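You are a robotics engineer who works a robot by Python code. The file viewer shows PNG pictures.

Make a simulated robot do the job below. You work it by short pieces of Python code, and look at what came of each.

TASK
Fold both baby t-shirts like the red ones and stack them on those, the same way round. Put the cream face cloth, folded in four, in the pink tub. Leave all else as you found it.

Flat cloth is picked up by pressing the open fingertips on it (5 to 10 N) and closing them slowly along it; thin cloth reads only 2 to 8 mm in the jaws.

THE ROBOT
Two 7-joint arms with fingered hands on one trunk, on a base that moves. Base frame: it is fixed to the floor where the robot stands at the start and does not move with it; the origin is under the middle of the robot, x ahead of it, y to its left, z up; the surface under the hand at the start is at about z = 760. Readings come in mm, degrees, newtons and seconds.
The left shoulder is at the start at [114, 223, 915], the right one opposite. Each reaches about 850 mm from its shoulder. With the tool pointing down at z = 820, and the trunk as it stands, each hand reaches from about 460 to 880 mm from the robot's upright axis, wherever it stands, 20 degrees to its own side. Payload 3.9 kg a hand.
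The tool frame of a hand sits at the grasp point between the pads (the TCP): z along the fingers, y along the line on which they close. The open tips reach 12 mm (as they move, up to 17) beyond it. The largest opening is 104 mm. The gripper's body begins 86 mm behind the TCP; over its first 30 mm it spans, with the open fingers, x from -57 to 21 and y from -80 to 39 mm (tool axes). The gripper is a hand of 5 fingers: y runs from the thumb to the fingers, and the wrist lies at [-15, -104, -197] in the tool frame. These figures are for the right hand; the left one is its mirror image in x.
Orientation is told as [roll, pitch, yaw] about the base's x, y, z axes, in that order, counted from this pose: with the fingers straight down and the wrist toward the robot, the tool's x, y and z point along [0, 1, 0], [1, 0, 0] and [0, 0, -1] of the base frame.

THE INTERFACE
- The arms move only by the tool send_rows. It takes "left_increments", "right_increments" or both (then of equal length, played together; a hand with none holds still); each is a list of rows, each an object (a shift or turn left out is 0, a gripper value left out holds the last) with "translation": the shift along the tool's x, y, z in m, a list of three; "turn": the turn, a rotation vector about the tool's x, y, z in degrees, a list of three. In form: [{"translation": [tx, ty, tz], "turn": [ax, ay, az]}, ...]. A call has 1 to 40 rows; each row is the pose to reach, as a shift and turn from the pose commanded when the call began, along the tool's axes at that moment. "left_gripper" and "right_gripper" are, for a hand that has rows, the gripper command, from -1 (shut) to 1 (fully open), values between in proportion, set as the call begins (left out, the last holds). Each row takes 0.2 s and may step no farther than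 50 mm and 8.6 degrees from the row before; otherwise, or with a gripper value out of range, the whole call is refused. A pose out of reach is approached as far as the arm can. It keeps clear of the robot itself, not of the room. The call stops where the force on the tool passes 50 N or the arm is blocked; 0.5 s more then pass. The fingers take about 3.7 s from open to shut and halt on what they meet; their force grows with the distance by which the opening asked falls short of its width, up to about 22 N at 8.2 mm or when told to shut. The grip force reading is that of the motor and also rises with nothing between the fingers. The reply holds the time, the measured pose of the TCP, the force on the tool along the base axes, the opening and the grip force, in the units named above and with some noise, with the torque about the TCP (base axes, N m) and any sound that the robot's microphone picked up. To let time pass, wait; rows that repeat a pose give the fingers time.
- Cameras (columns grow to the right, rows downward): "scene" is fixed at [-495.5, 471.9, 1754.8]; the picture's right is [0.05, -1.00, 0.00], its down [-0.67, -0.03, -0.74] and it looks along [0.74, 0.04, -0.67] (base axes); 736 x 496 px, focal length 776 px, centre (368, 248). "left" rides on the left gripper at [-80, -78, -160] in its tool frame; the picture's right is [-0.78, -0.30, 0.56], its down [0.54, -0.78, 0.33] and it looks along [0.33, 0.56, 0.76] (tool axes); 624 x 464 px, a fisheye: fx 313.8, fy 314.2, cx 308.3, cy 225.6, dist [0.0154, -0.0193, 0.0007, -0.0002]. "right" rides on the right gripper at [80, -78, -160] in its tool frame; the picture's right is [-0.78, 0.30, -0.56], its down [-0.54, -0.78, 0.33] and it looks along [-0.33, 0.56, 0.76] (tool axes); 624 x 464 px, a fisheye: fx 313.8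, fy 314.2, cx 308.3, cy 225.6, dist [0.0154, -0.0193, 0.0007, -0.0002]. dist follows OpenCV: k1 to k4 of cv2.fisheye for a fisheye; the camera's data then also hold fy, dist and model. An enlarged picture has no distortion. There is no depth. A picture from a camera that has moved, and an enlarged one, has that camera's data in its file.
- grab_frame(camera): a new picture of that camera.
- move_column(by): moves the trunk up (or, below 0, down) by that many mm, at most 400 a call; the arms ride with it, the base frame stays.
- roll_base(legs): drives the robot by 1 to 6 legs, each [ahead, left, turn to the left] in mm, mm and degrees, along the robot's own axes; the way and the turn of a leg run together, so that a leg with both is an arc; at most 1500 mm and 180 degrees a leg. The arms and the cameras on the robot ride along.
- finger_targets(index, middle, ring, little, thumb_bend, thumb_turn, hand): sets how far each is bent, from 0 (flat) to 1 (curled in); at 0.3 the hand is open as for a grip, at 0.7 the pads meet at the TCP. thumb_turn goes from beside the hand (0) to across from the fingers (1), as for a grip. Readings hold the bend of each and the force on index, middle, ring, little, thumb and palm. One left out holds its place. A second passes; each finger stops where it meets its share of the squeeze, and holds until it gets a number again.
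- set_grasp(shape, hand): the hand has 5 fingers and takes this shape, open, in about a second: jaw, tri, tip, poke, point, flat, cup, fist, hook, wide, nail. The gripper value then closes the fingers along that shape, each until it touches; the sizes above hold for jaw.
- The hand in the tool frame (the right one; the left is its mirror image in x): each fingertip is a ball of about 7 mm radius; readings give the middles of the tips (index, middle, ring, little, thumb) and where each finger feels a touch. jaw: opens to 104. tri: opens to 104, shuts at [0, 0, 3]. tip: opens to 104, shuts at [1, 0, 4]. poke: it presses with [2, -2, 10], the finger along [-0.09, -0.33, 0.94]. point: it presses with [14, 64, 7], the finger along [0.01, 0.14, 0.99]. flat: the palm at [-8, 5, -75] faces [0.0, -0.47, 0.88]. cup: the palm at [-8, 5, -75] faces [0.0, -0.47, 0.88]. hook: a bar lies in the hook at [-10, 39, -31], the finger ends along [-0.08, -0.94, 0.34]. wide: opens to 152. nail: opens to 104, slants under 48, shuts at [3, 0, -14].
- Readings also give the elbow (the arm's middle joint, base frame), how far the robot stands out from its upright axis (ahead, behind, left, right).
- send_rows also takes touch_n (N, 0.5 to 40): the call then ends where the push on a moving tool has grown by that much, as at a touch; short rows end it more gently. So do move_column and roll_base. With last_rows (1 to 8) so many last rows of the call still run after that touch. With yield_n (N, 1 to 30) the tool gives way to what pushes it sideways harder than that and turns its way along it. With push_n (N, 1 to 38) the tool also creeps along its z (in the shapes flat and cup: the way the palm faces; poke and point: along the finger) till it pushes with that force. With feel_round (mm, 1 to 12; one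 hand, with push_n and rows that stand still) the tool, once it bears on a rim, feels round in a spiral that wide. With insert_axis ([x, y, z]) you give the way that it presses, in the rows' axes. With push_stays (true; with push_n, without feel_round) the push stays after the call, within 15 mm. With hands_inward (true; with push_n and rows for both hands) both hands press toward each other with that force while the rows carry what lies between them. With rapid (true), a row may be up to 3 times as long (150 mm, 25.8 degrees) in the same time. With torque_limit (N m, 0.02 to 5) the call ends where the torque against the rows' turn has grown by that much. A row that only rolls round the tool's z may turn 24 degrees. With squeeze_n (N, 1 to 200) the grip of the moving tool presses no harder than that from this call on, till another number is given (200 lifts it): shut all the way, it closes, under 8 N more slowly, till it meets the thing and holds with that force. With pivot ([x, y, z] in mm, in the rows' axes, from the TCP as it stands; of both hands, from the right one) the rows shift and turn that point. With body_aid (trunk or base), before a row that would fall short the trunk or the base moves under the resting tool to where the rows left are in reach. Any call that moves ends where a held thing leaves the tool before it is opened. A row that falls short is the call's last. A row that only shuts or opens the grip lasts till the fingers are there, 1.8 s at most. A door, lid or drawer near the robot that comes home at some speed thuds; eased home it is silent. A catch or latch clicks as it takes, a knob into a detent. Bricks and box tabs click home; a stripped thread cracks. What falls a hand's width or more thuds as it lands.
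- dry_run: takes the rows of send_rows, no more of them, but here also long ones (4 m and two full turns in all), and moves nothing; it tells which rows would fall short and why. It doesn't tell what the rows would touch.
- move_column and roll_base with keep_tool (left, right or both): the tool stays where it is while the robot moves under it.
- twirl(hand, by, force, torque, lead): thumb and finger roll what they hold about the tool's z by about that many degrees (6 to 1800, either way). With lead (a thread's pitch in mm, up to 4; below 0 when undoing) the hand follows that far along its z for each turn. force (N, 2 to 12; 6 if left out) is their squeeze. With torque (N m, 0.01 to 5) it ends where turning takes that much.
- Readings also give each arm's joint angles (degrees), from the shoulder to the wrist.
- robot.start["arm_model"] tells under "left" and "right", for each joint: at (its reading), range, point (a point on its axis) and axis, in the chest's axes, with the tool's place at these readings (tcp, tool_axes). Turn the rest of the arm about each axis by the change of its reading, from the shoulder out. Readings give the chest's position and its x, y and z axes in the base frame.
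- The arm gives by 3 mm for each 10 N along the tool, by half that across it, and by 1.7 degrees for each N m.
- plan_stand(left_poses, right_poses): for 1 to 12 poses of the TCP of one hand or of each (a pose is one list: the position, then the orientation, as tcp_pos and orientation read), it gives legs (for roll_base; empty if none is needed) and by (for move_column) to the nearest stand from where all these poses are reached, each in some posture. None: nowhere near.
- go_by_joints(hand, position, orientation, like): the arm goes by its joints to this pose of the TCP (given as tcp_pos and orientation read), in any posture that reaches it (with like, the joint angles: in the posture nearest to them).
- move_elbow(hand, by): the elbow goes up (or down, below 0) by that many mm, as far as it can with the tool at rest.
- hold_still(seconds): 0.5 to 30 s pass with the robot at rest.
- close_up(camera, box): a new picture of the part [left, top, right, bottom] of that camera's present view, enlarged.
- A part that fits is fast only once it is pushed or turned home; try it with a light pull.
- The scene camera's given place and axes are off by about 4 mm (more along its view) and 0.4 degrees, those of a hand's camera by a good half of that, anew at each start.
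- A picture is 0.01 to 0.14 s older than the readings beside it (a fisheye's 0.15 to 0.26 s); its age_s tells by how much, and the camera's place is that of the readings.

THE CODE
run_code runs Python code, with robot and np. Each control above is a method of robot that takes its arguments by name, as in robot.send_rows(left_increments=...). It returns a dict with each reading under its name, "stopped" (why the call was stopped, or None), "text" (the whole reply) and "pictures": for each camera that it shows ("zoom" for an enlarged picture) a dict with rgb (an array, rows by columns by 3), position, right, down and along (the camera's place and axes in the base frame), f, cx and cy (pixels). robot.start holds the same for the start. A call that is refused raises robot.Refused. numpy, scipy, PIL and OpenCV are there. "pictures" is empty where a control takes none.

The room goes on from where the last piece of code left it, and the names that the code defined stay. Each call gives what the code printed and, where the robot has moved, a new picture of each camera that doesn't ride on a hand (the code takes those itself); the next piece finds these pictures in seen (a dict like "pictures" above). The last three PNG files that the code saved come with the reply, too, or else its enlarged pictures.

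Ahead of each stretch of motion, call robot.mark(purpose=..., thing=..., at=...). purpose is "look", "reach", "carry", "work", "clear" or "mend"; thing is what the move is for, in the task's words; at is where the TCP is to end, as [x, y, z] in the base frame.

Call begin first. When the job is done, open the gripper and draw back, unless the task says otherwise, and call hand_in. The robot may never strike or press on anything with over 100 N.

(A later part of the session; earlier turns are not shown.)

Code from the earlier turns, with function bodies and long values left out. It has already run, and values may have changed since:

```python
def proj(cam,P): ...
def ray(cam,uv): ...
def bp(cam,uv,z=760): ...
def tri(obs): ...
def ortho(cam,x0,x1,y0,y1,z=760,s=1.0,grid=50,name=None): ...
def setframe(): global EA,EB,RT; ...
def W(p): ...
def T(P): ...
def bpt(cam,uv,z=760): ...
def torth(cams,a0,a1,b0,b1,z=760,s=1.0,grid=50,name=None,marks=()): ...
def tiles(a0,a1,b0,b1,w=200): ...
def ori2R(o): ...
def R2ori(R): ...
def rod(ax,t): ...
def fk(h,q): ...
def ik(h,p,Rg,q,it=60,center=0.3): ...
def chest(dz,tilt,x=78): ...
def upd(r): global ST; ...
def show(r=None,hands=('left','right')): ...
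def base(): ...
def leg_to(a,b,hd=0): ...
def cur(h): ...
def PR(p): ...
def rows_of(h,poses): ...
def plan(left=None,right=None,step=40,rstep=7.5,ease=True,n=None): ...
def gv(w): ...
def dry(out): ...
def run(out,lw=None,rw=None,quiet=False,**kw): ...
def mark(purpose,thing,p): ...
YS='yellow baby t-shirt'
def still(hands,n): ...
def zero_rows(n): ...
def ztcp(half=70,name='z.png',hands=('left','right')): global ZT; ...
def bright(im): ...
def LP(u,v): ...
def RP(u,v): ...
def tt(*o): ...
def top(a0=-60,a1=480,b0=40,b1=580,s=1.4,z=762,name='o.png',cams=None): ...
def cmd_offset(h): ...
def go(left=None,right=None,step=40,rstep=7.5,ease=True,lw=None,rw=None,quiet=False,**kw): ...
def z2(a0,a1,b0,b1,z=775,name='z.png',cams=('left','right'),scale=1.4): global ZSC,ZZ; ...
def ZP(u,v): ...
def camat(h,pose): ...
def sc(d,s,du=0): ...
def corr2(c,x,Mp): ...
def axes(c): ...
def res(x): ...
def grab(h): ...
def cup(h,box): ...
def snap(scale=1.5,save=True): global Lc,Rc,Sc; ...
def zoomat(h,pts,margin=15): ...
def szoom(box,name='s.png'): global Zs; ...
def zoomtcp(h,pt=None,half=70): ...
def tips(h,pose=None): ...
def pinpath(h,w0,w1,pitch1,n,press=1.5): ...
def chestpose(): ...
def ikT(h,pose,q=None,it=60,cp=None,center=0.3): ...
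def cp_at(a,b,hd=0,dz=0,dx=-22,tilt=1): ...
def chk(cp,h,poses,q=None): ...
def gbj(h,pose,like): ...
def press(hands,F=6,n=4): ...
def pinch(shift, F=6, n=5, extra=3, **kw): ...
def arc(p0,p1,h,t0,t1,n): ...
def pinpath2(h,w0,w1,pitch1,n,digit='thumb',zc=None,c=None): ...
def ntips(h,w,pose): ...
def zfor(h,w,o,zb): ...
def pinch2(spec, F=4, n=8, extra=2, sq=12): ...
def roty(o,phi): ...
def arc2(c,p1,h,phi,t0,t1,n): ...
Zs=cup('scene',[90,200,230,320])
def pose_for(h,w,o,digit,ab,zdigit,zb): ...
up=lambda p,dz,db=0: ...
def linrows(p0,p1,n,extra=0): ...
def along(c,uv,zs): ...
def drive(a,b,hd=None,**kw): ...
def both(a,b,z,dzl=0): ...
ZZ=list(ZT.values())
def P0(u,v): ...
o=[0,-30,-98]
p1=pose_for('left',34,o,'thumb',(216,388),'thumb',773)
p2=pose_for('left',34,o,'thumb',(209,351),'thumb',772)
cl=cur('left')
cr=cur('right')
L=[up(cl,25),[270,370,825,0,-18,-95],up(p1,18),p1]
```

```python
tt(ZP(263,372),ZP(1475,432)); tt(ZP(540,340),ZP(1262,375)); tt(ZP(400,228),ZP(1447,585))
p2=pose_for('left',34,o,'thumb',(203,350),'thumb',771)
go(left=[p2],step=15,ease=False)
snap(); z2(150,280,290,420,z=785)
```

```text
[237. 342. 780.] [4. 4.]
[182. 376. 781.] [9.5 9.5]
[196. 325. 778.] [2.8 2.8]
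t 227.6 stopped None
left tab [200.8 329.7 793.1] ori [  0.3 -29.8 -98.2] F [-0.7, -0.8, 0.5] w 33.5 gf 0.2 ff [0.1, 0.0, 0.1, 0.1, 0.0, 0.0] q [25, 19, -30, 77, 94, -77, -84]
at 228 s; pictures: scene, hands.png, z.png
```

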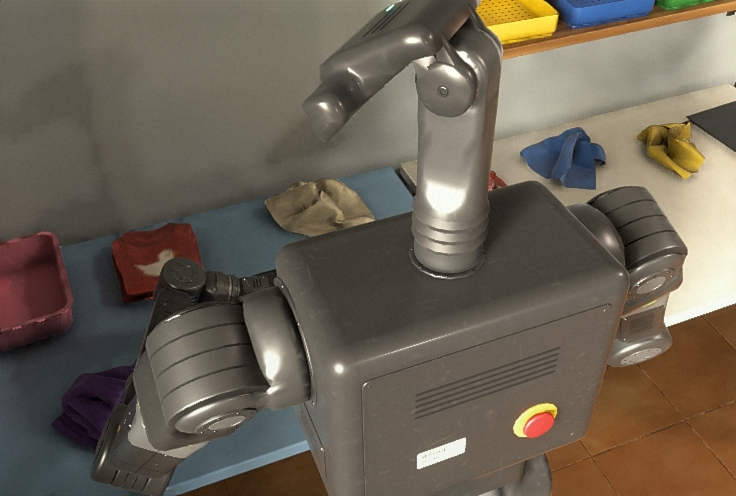

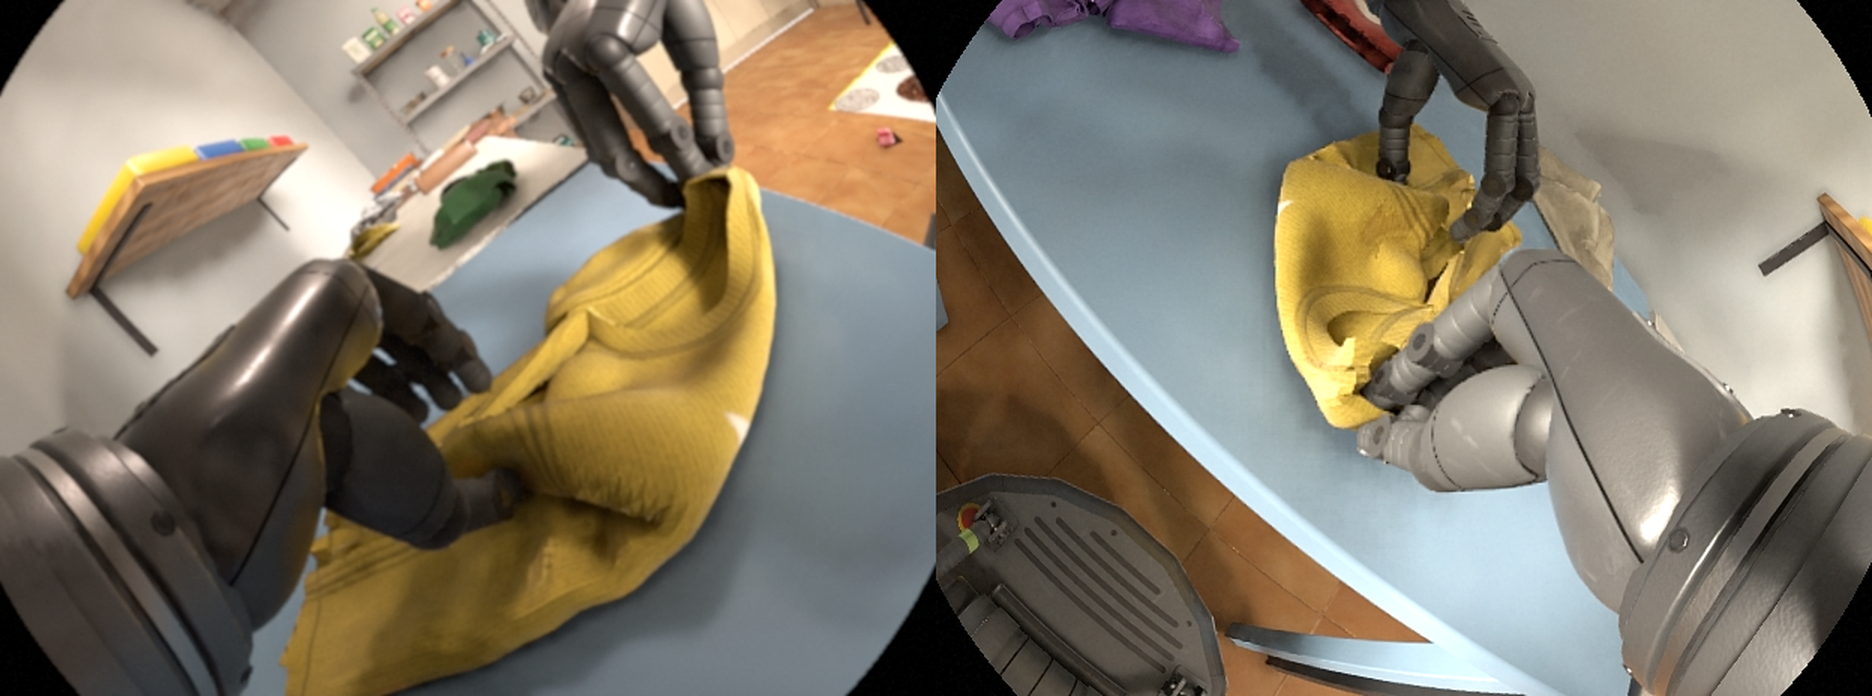

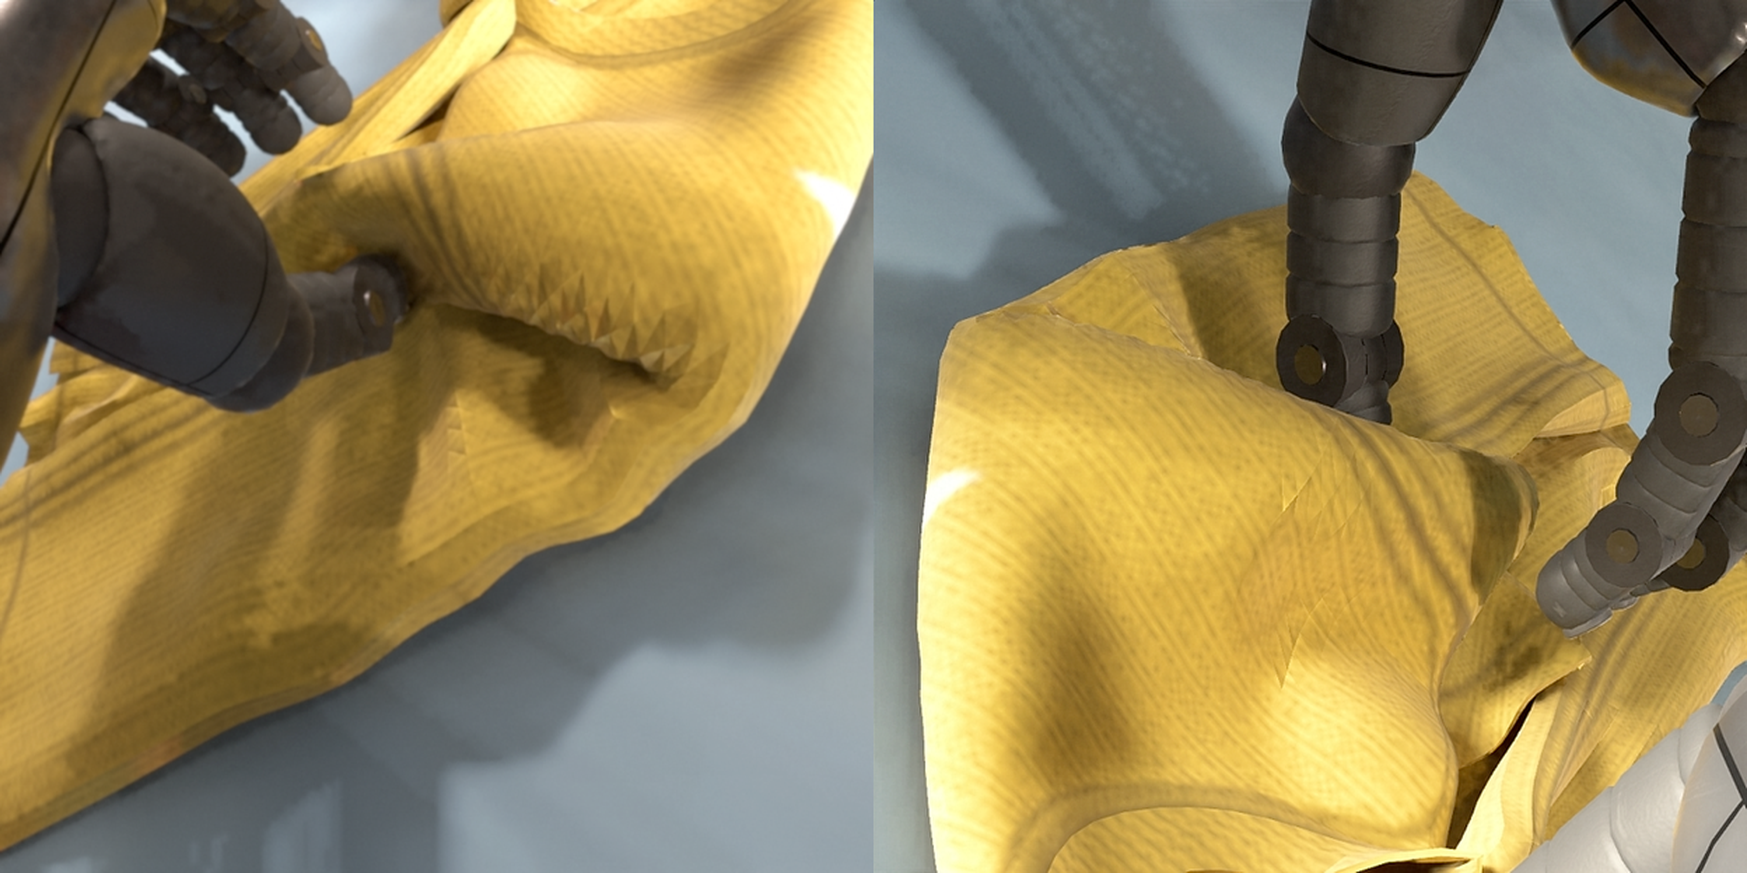

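```python
r=pinch2({'left':('thumb',-14)},F=0,n=7,extra=2,sq=10)
c=cur('left')
go(left=[[c[0]-15,c[1]+15,c[2]+45,0,-14,-92]],step=20)
snap(); z2(100,280,280,420,z=795)
```

```text
t 229.8 stopped None
left tab [202.7 341.2 783.7] ori [  0.  -14.1 -98. ] F [-0.6, -0.8, 0.5] w 0.0 gf 10.2 ff [0.0, 0.0, 0.0, 0.0, 0.1, 0.1] q [29, 22, -38, 84, 81, -75, -71]
t 231.5 stopped None
left tab [188.1 356.5 828.2] ori [  0.2 -14.1 -92.3] F [-0.5, -0.9, 0.0] w 0.0 gf 10.3 ff [0.0, 0.0, 0.0, 0.1, 0.1, 0.0] q [26, 28, -34, 97, 80, -74, -59]
at 232 s; pictures: scene, hands.png, z.png
```

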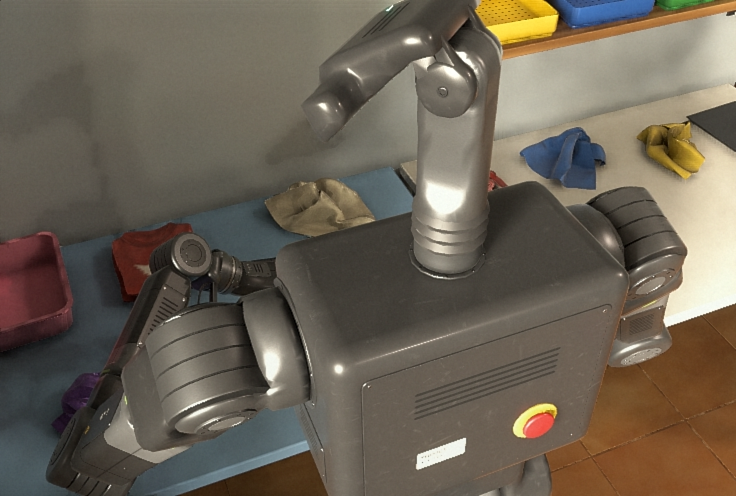

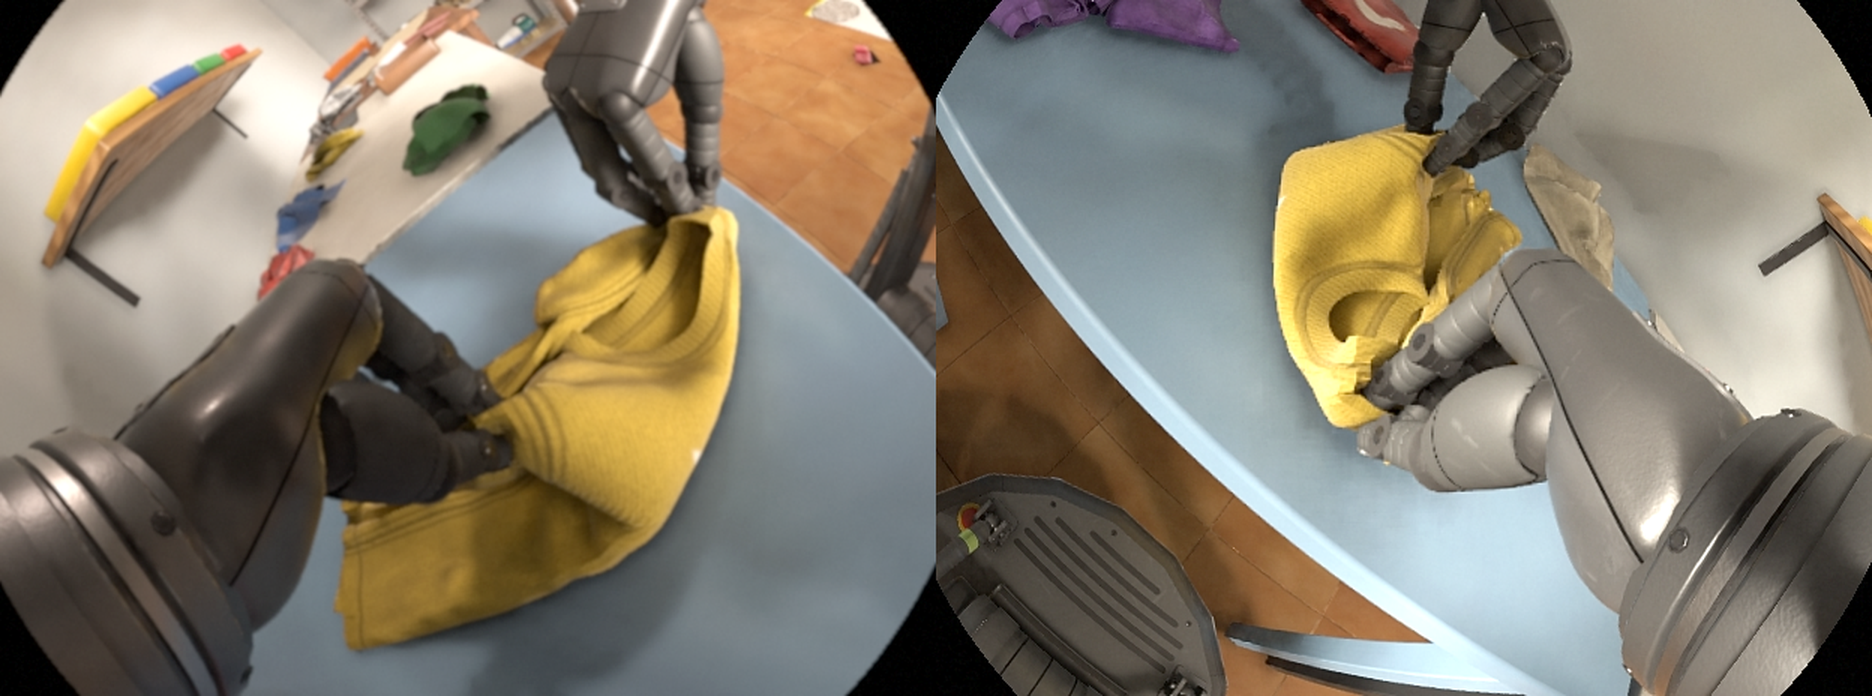

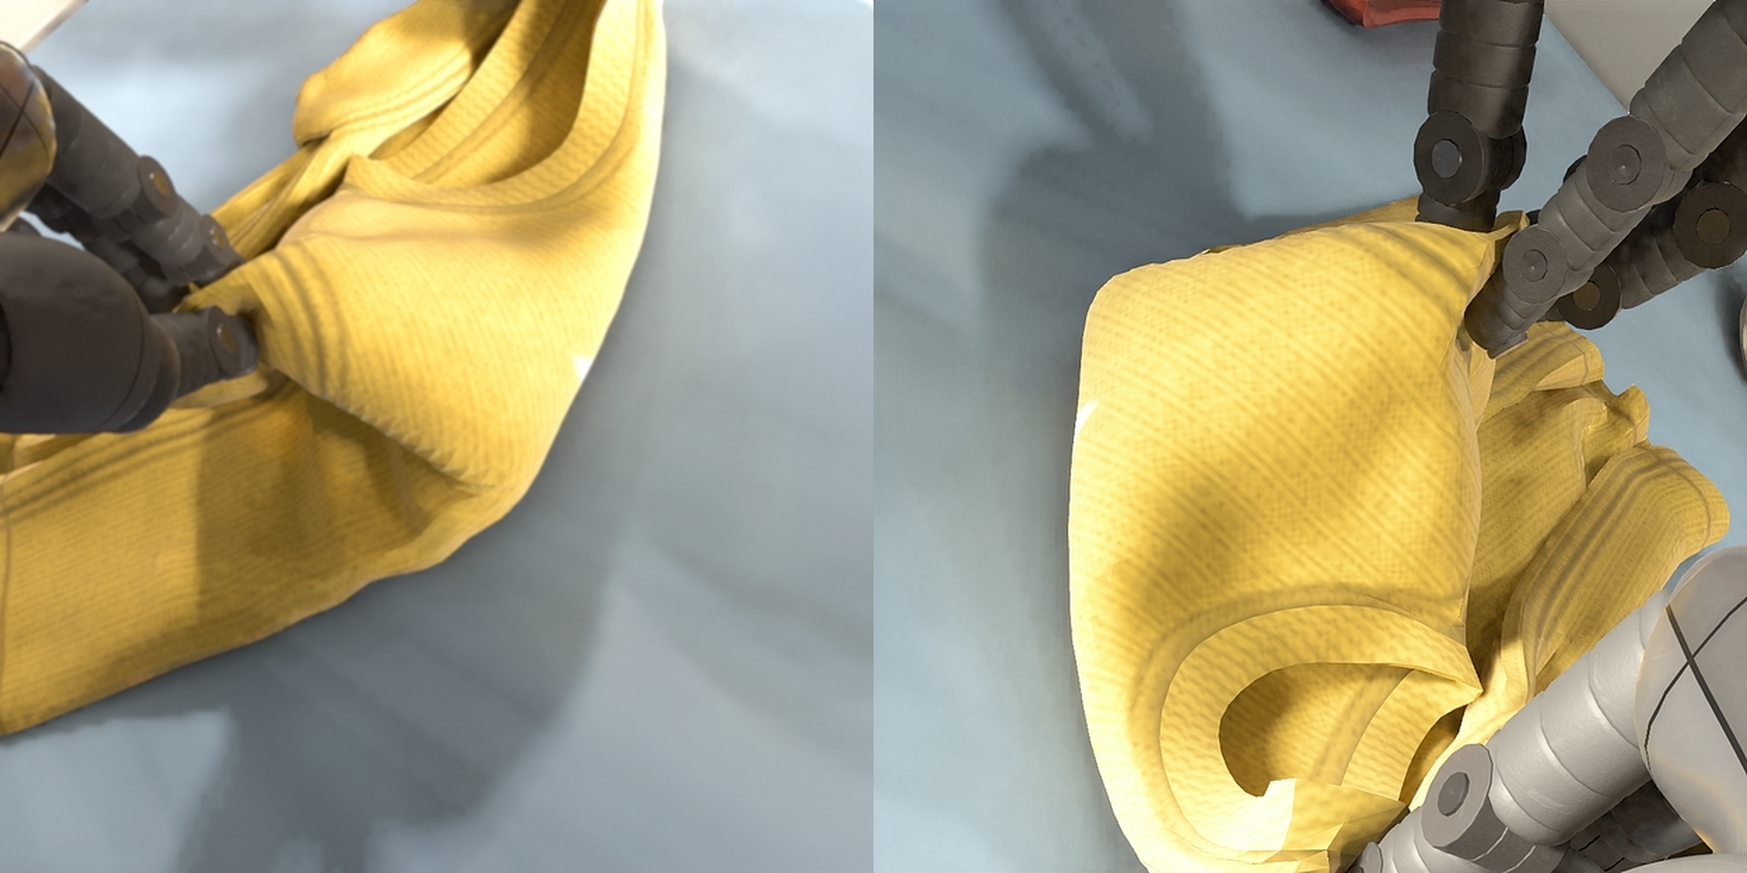

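```python
L=[[125,415,862,0,-10,-92],[72,455,842,0,-5,-92],[55,470,815,0,0,-92]]
mark('mend',YS,L[-1])
go(left=L,right=[[46,280,786,0,-10,15]],step=30)
snap(); top(a0=-40,a1=420,b0=200,b1=540,s=2,z=772)
```

```text
t 234.5 stopped None
left tab [ 54.2 470.2 815.6] ori [ -0.1   0.1 -92.2] F [0.2, -0.6, -0.1] w 0.0 gf 10.4 ff [0.0, 0.0, 0.0, 0.0, 0.1, 0.0] q [5, 51, -28, 125, 75, -72, -51]
right tab [ 47.6 280.5 785.7] ori [  0.3 -10.1  14.9] F [0.1, 0.2, 0.0] w 0.0 gf 10.1 ff [0.0, 0.0, 0.0, 0.0, 0.0, 0.0] q [18, 30, -83, 129, -24, -84, 71]
at 235 s; pictures: scene, hands.png, o.png
```

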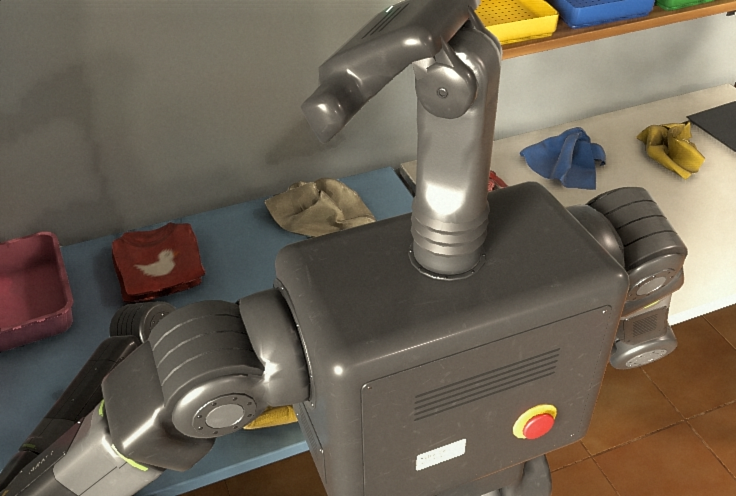

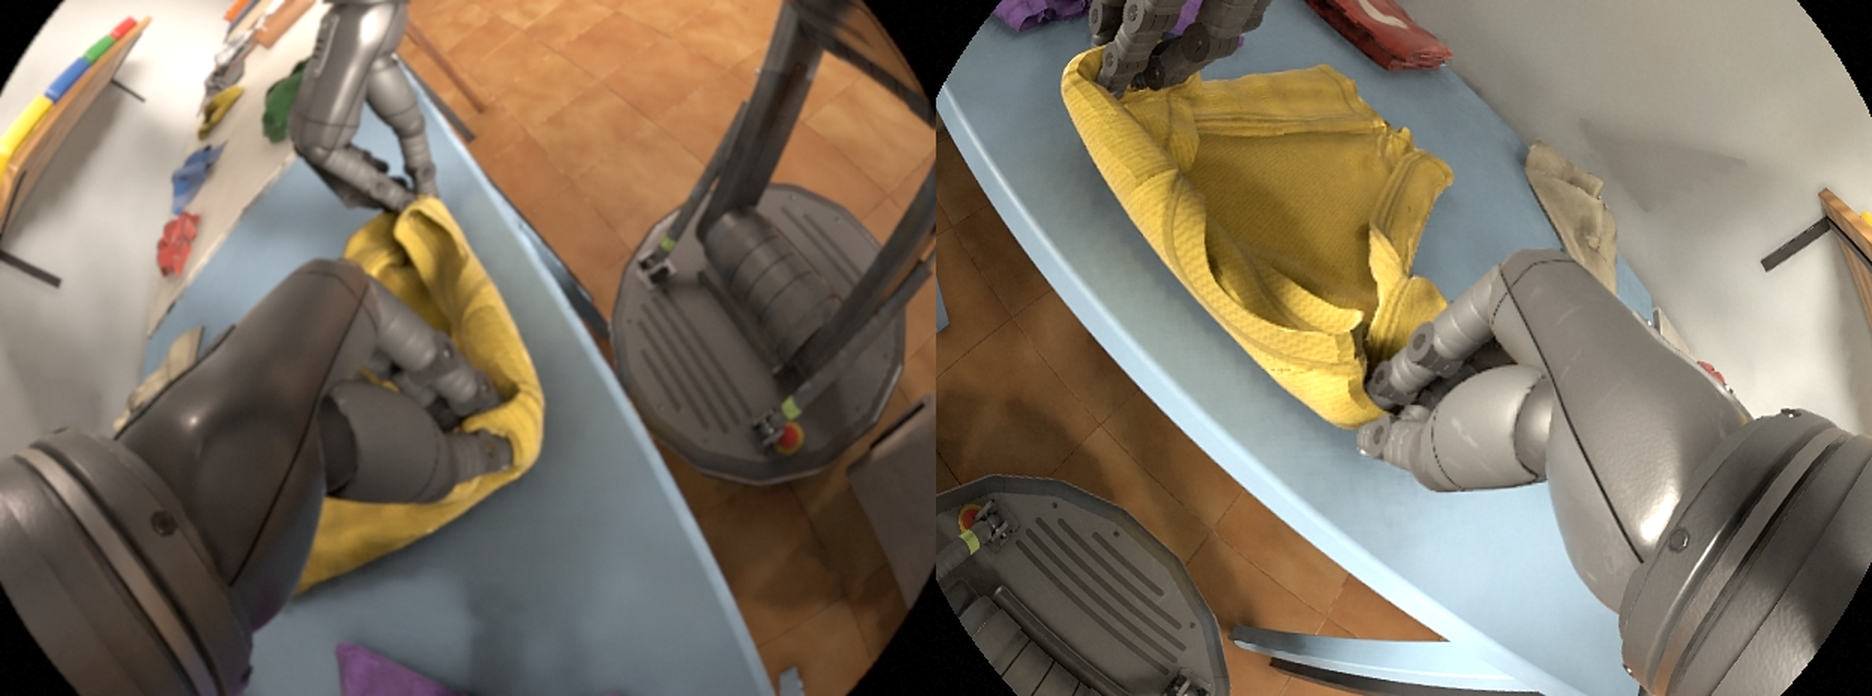

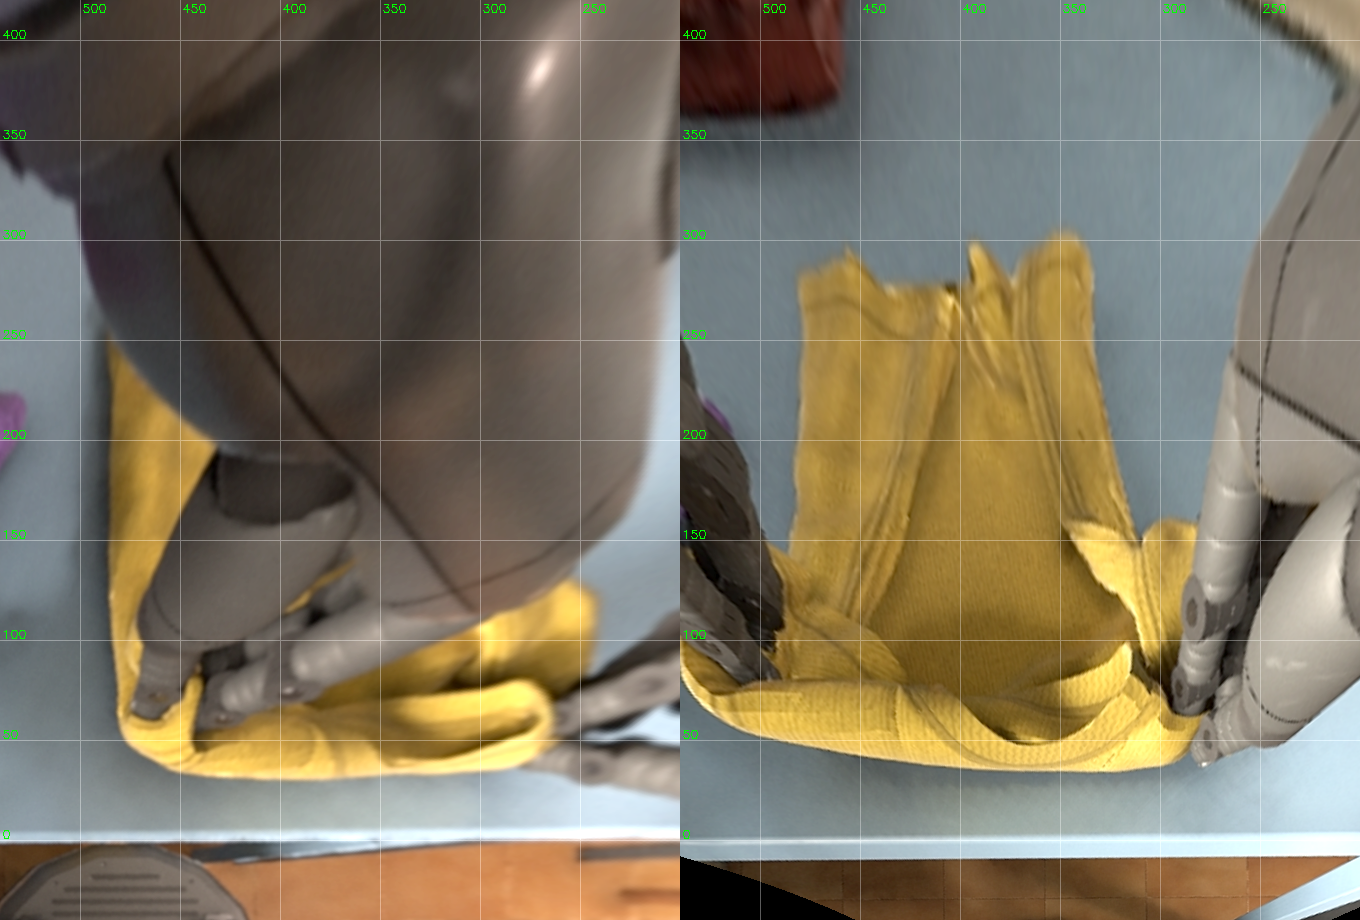

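```python
snap(); print(cur('left').round(1),cur('right').round(1),base().round(1))
z2(20,310,240,500,z=780)
```

```text
[ 5.420e+01  4.702e+02  8.156e+02 -1.000e-01  1.000e-01 -9.220e+01] [ 4.760e+01  2.805e+02  7.857e+02  3.000e-01 -1.010e+01  1.490e+01] [-2.007e+02  2.995e+02  1.000e-01]
at 235 s; pictures: hands.png, z.png
```

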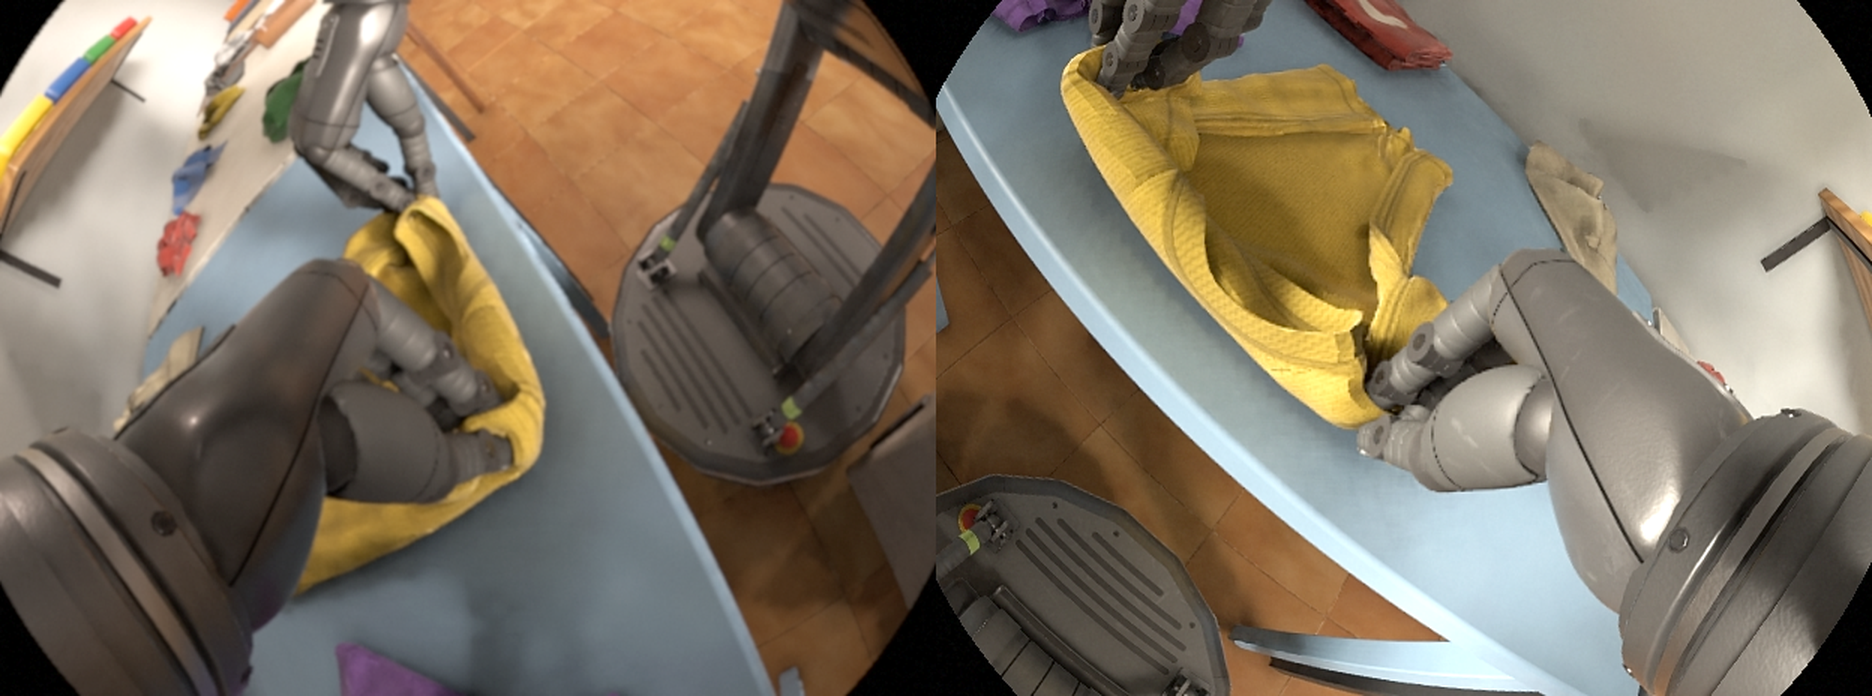

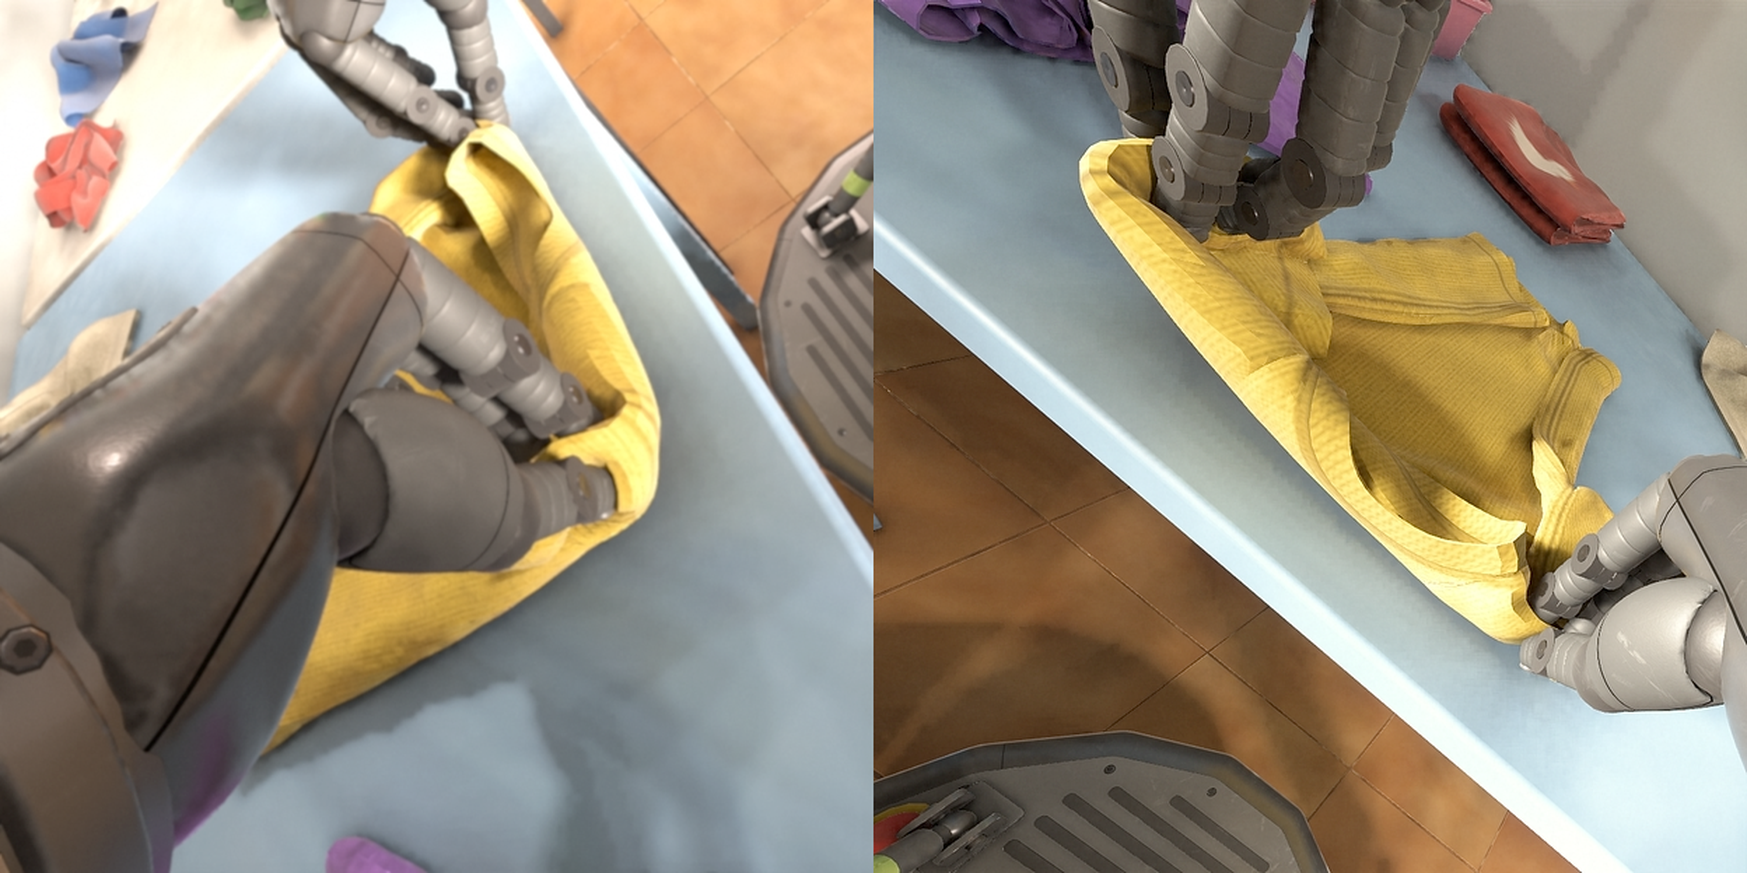

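```python
L=[[110,475,900,0,-10,-65],[220,468,1020,0,-25,-45],[370,462,1125,0,-35,-35]]
R=[[105,275,890,0,-15,15],[218,268,1020,0,-28,15],[370,262,1125,0,-35,15]]
P=plan(left=L,right=R); print(len(P['left'])); print(dry(P))
chk(cp_at(-200.7,299.5,0),'left',L); chk(cp_at(-200.7,299.5,0),'right',R)
```

```text
15
every row is in reach
left fingertips at the last pose, as now bent (base frame): [[490.0, 812.0, 1124.0], [491.0, 830.0, 1123.0], [488.0, 847.0, 1123.0], [485.0, 862.0, 1135.0], [478.0, 821.0, 1115.0]]
right fingertips at the last pose, as now bent (base frame): [[565.0, 647.0, 1125.0], [575.0, 630.0, 1124.0], [582.0, 614.0, 1126.0], [587.0, 599.0, 1136.0], [561.0, 635.0, 1118.0]]
  left [110, 475, 900, 0, -10, -65] [41, 77, -66, 132, 79, -33, -19] e0 m12 elbow [-119, 836, 1144]
  left [220, 468, 1020, 0, -25, -45] [49, 74, -55, 130, 66, -31, 14] e0 m14 elbow [-97, 831, 1146]
  left [370, 462, 1125, 0, -35, -35] [63, 54, -49, 107, 63, -40, 15] e0 m37 elbow [2, 777, 1123]
  right [105, 275, 890, 0, -15, 15] [17, 24, -65, 139, -17, -92, 52] e0 m5 elbow [-92, -43, 915]
  right [218, 268, 1020, 0, -28, 15] [34, 20, -49, 137, -3, -91, 43] e0 m7 elbow [-3, -23, 951]
  right [370, 262, 1125, 0, -35, 15] [55, 18, -42, 112, 12, -77, 39] e0 m32 elbow [80, -16, 1035]
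at 235 s; pictures: scene
```

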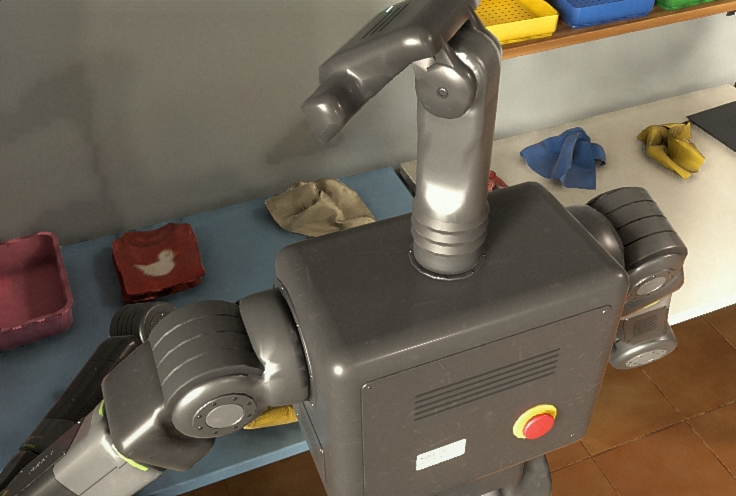

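```python
mark('mend',YS,R[-1])
go(left=L,right=R)
snap(); szoom([150,130,420,320])
```

```text
t 239.1 stopped None
left tab [ 371.3  463.5 1124.1] ori [ -0.1 -35.  -34.5] F [-1.1, -0.1, 0.1] w 0.0 gf 10.3 ff [0.0, 0.0, 0.0, 0.1, 0.0, 0.1] q [45, 33, -16, 107, 56, -63, -1]
right tab [ 368.7  261.7 1125.3] ori [ -0.3 -35.1  15.1] F [0.4, 0.1, -0.3] w 0.0 gf 10.3 ff [0.0, 0.0, 0.0, 0.0, 0.1, 0.0] q [60, 23, -48, 112, 14, -76, 46]
at 241 s; pictures: scene, hands.png, s.png
```

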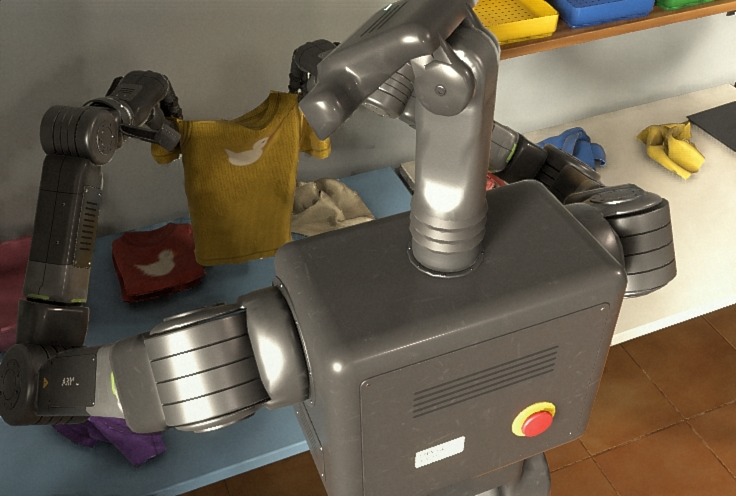

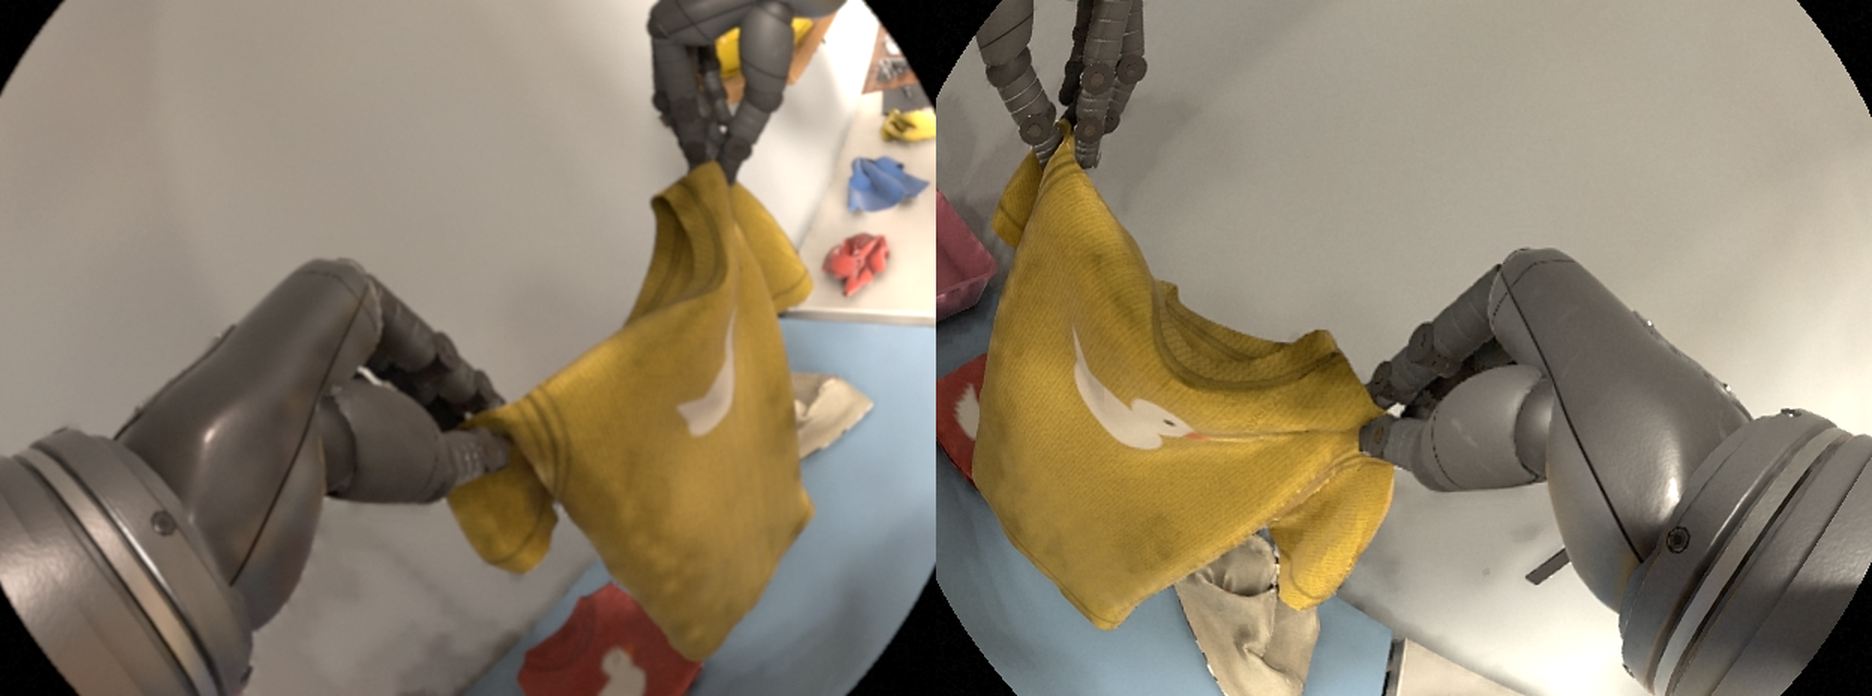

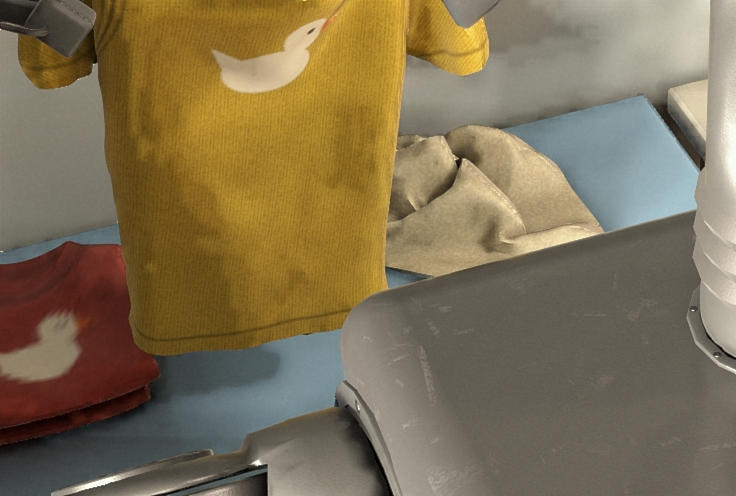

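```python
tt(LP(652,200),RP(1322,331))
tt(LP(700,660),RP(975,490))
tt(LP(812,515),RP(1115,628))
tt(LP(678,405),RP(1073,322),(Zs,(211,50)))
z2(300,440,240,500,z=800)
```

```text
[ 386.  306. 1130.] [0. 0.]
[375. 466. 809.] [4.5 4.5]
[378. 297. 788.] [0.7 0.7]
[ 344.  394. 1072.] [1.7 2.1 0.9]
at 242 s; pictures: z.png
```

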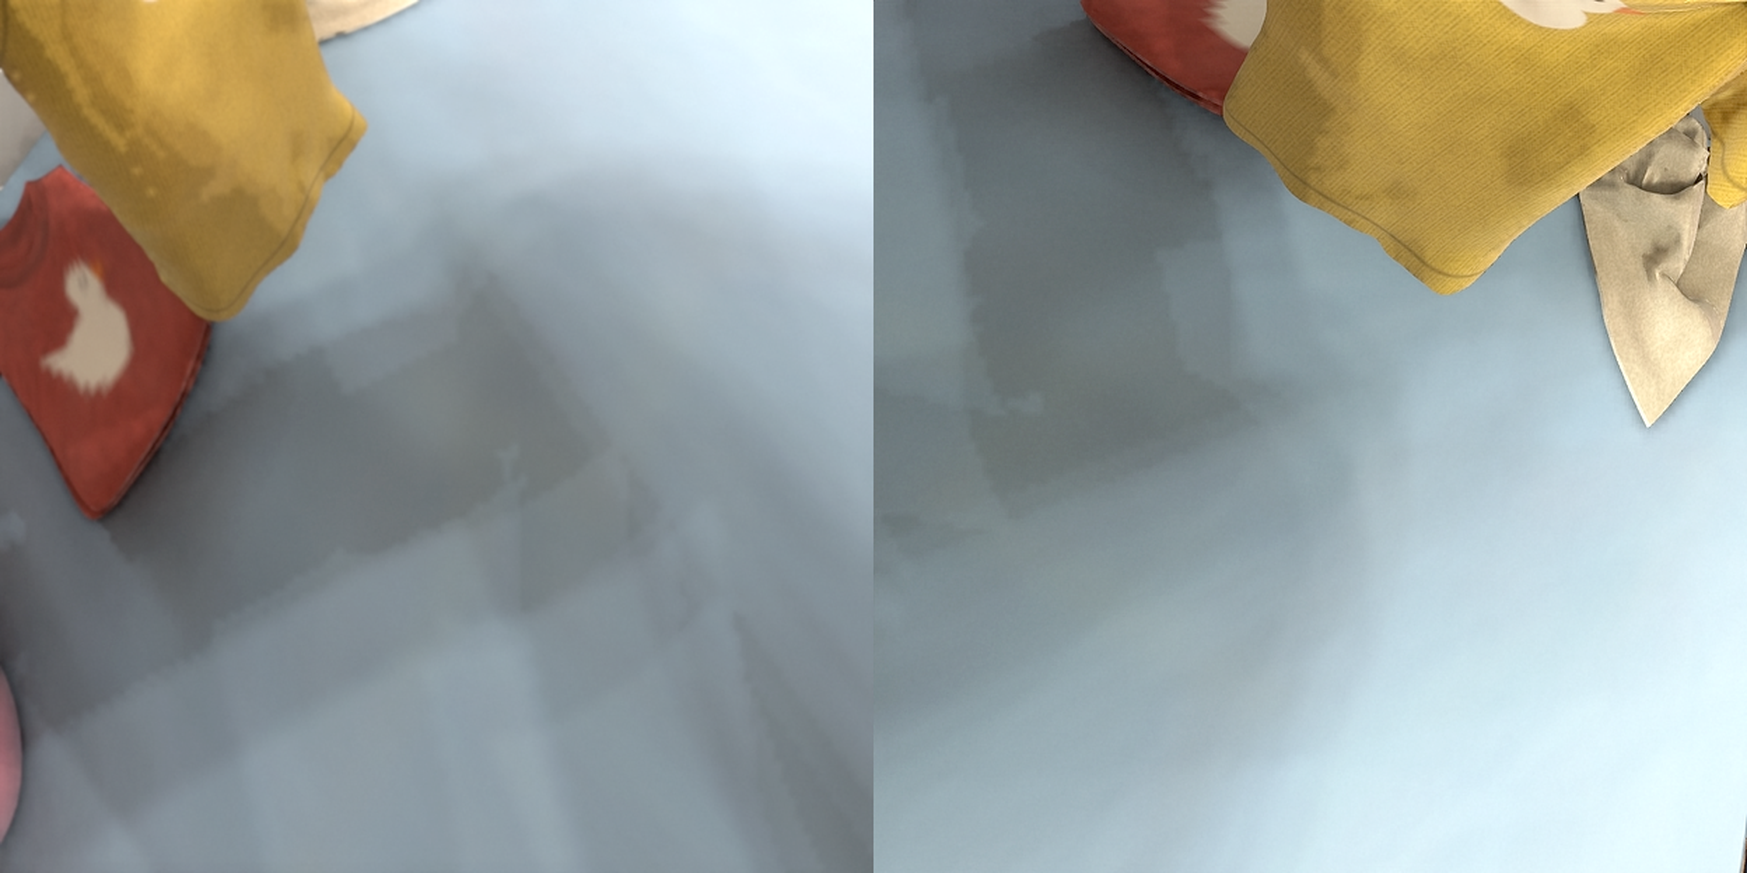

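```python
R=[[368,236,1112,0,-35,15],[345,236,1090,0,-35,15],[200,236,945,0,-30,15],[60,236,806,0,-22,15],[38,236,782,0,-20,15]]
L=[[368,465,1096,0,-35,-35],[348,465,1076,0,-35,-35],[206,465,934,0,-30,-35],[72,465,802,0,-22,-35],[52,465,782,0,-20,-35]]
mark('mend',YS,R[-1])
go(left=L,right=R,step=32)
snap(); top(a0=-40,a1=420,b0=100,b1=580,s=1.7,z=768)
```

```text
t 246.3 stopped None
left tab [ 49.7 465.  783.1] ori [ -0.  -20.2 -35.2] F [0.1, -1.8, 0.2] w 0.0 gf 9.7 ff [0.0, 0.0, 0.0, 0.0, 0.0, 0.0] q [-38, 36, -9, 131, 32, -27, -14]
right tab [ 37.9 236.5 783.2] ori [  0.  -20.1  14.9] F [-0.3, 1.2, 0.0] w 0.0 gf 10.3 ff [0.1, 0.0, 0.0, 0.0, 0.0, 0.0] q [2, 40, -75, 131, -44, -70, 73]
at 246 s; pictures: scene, hands.png, o.png
```

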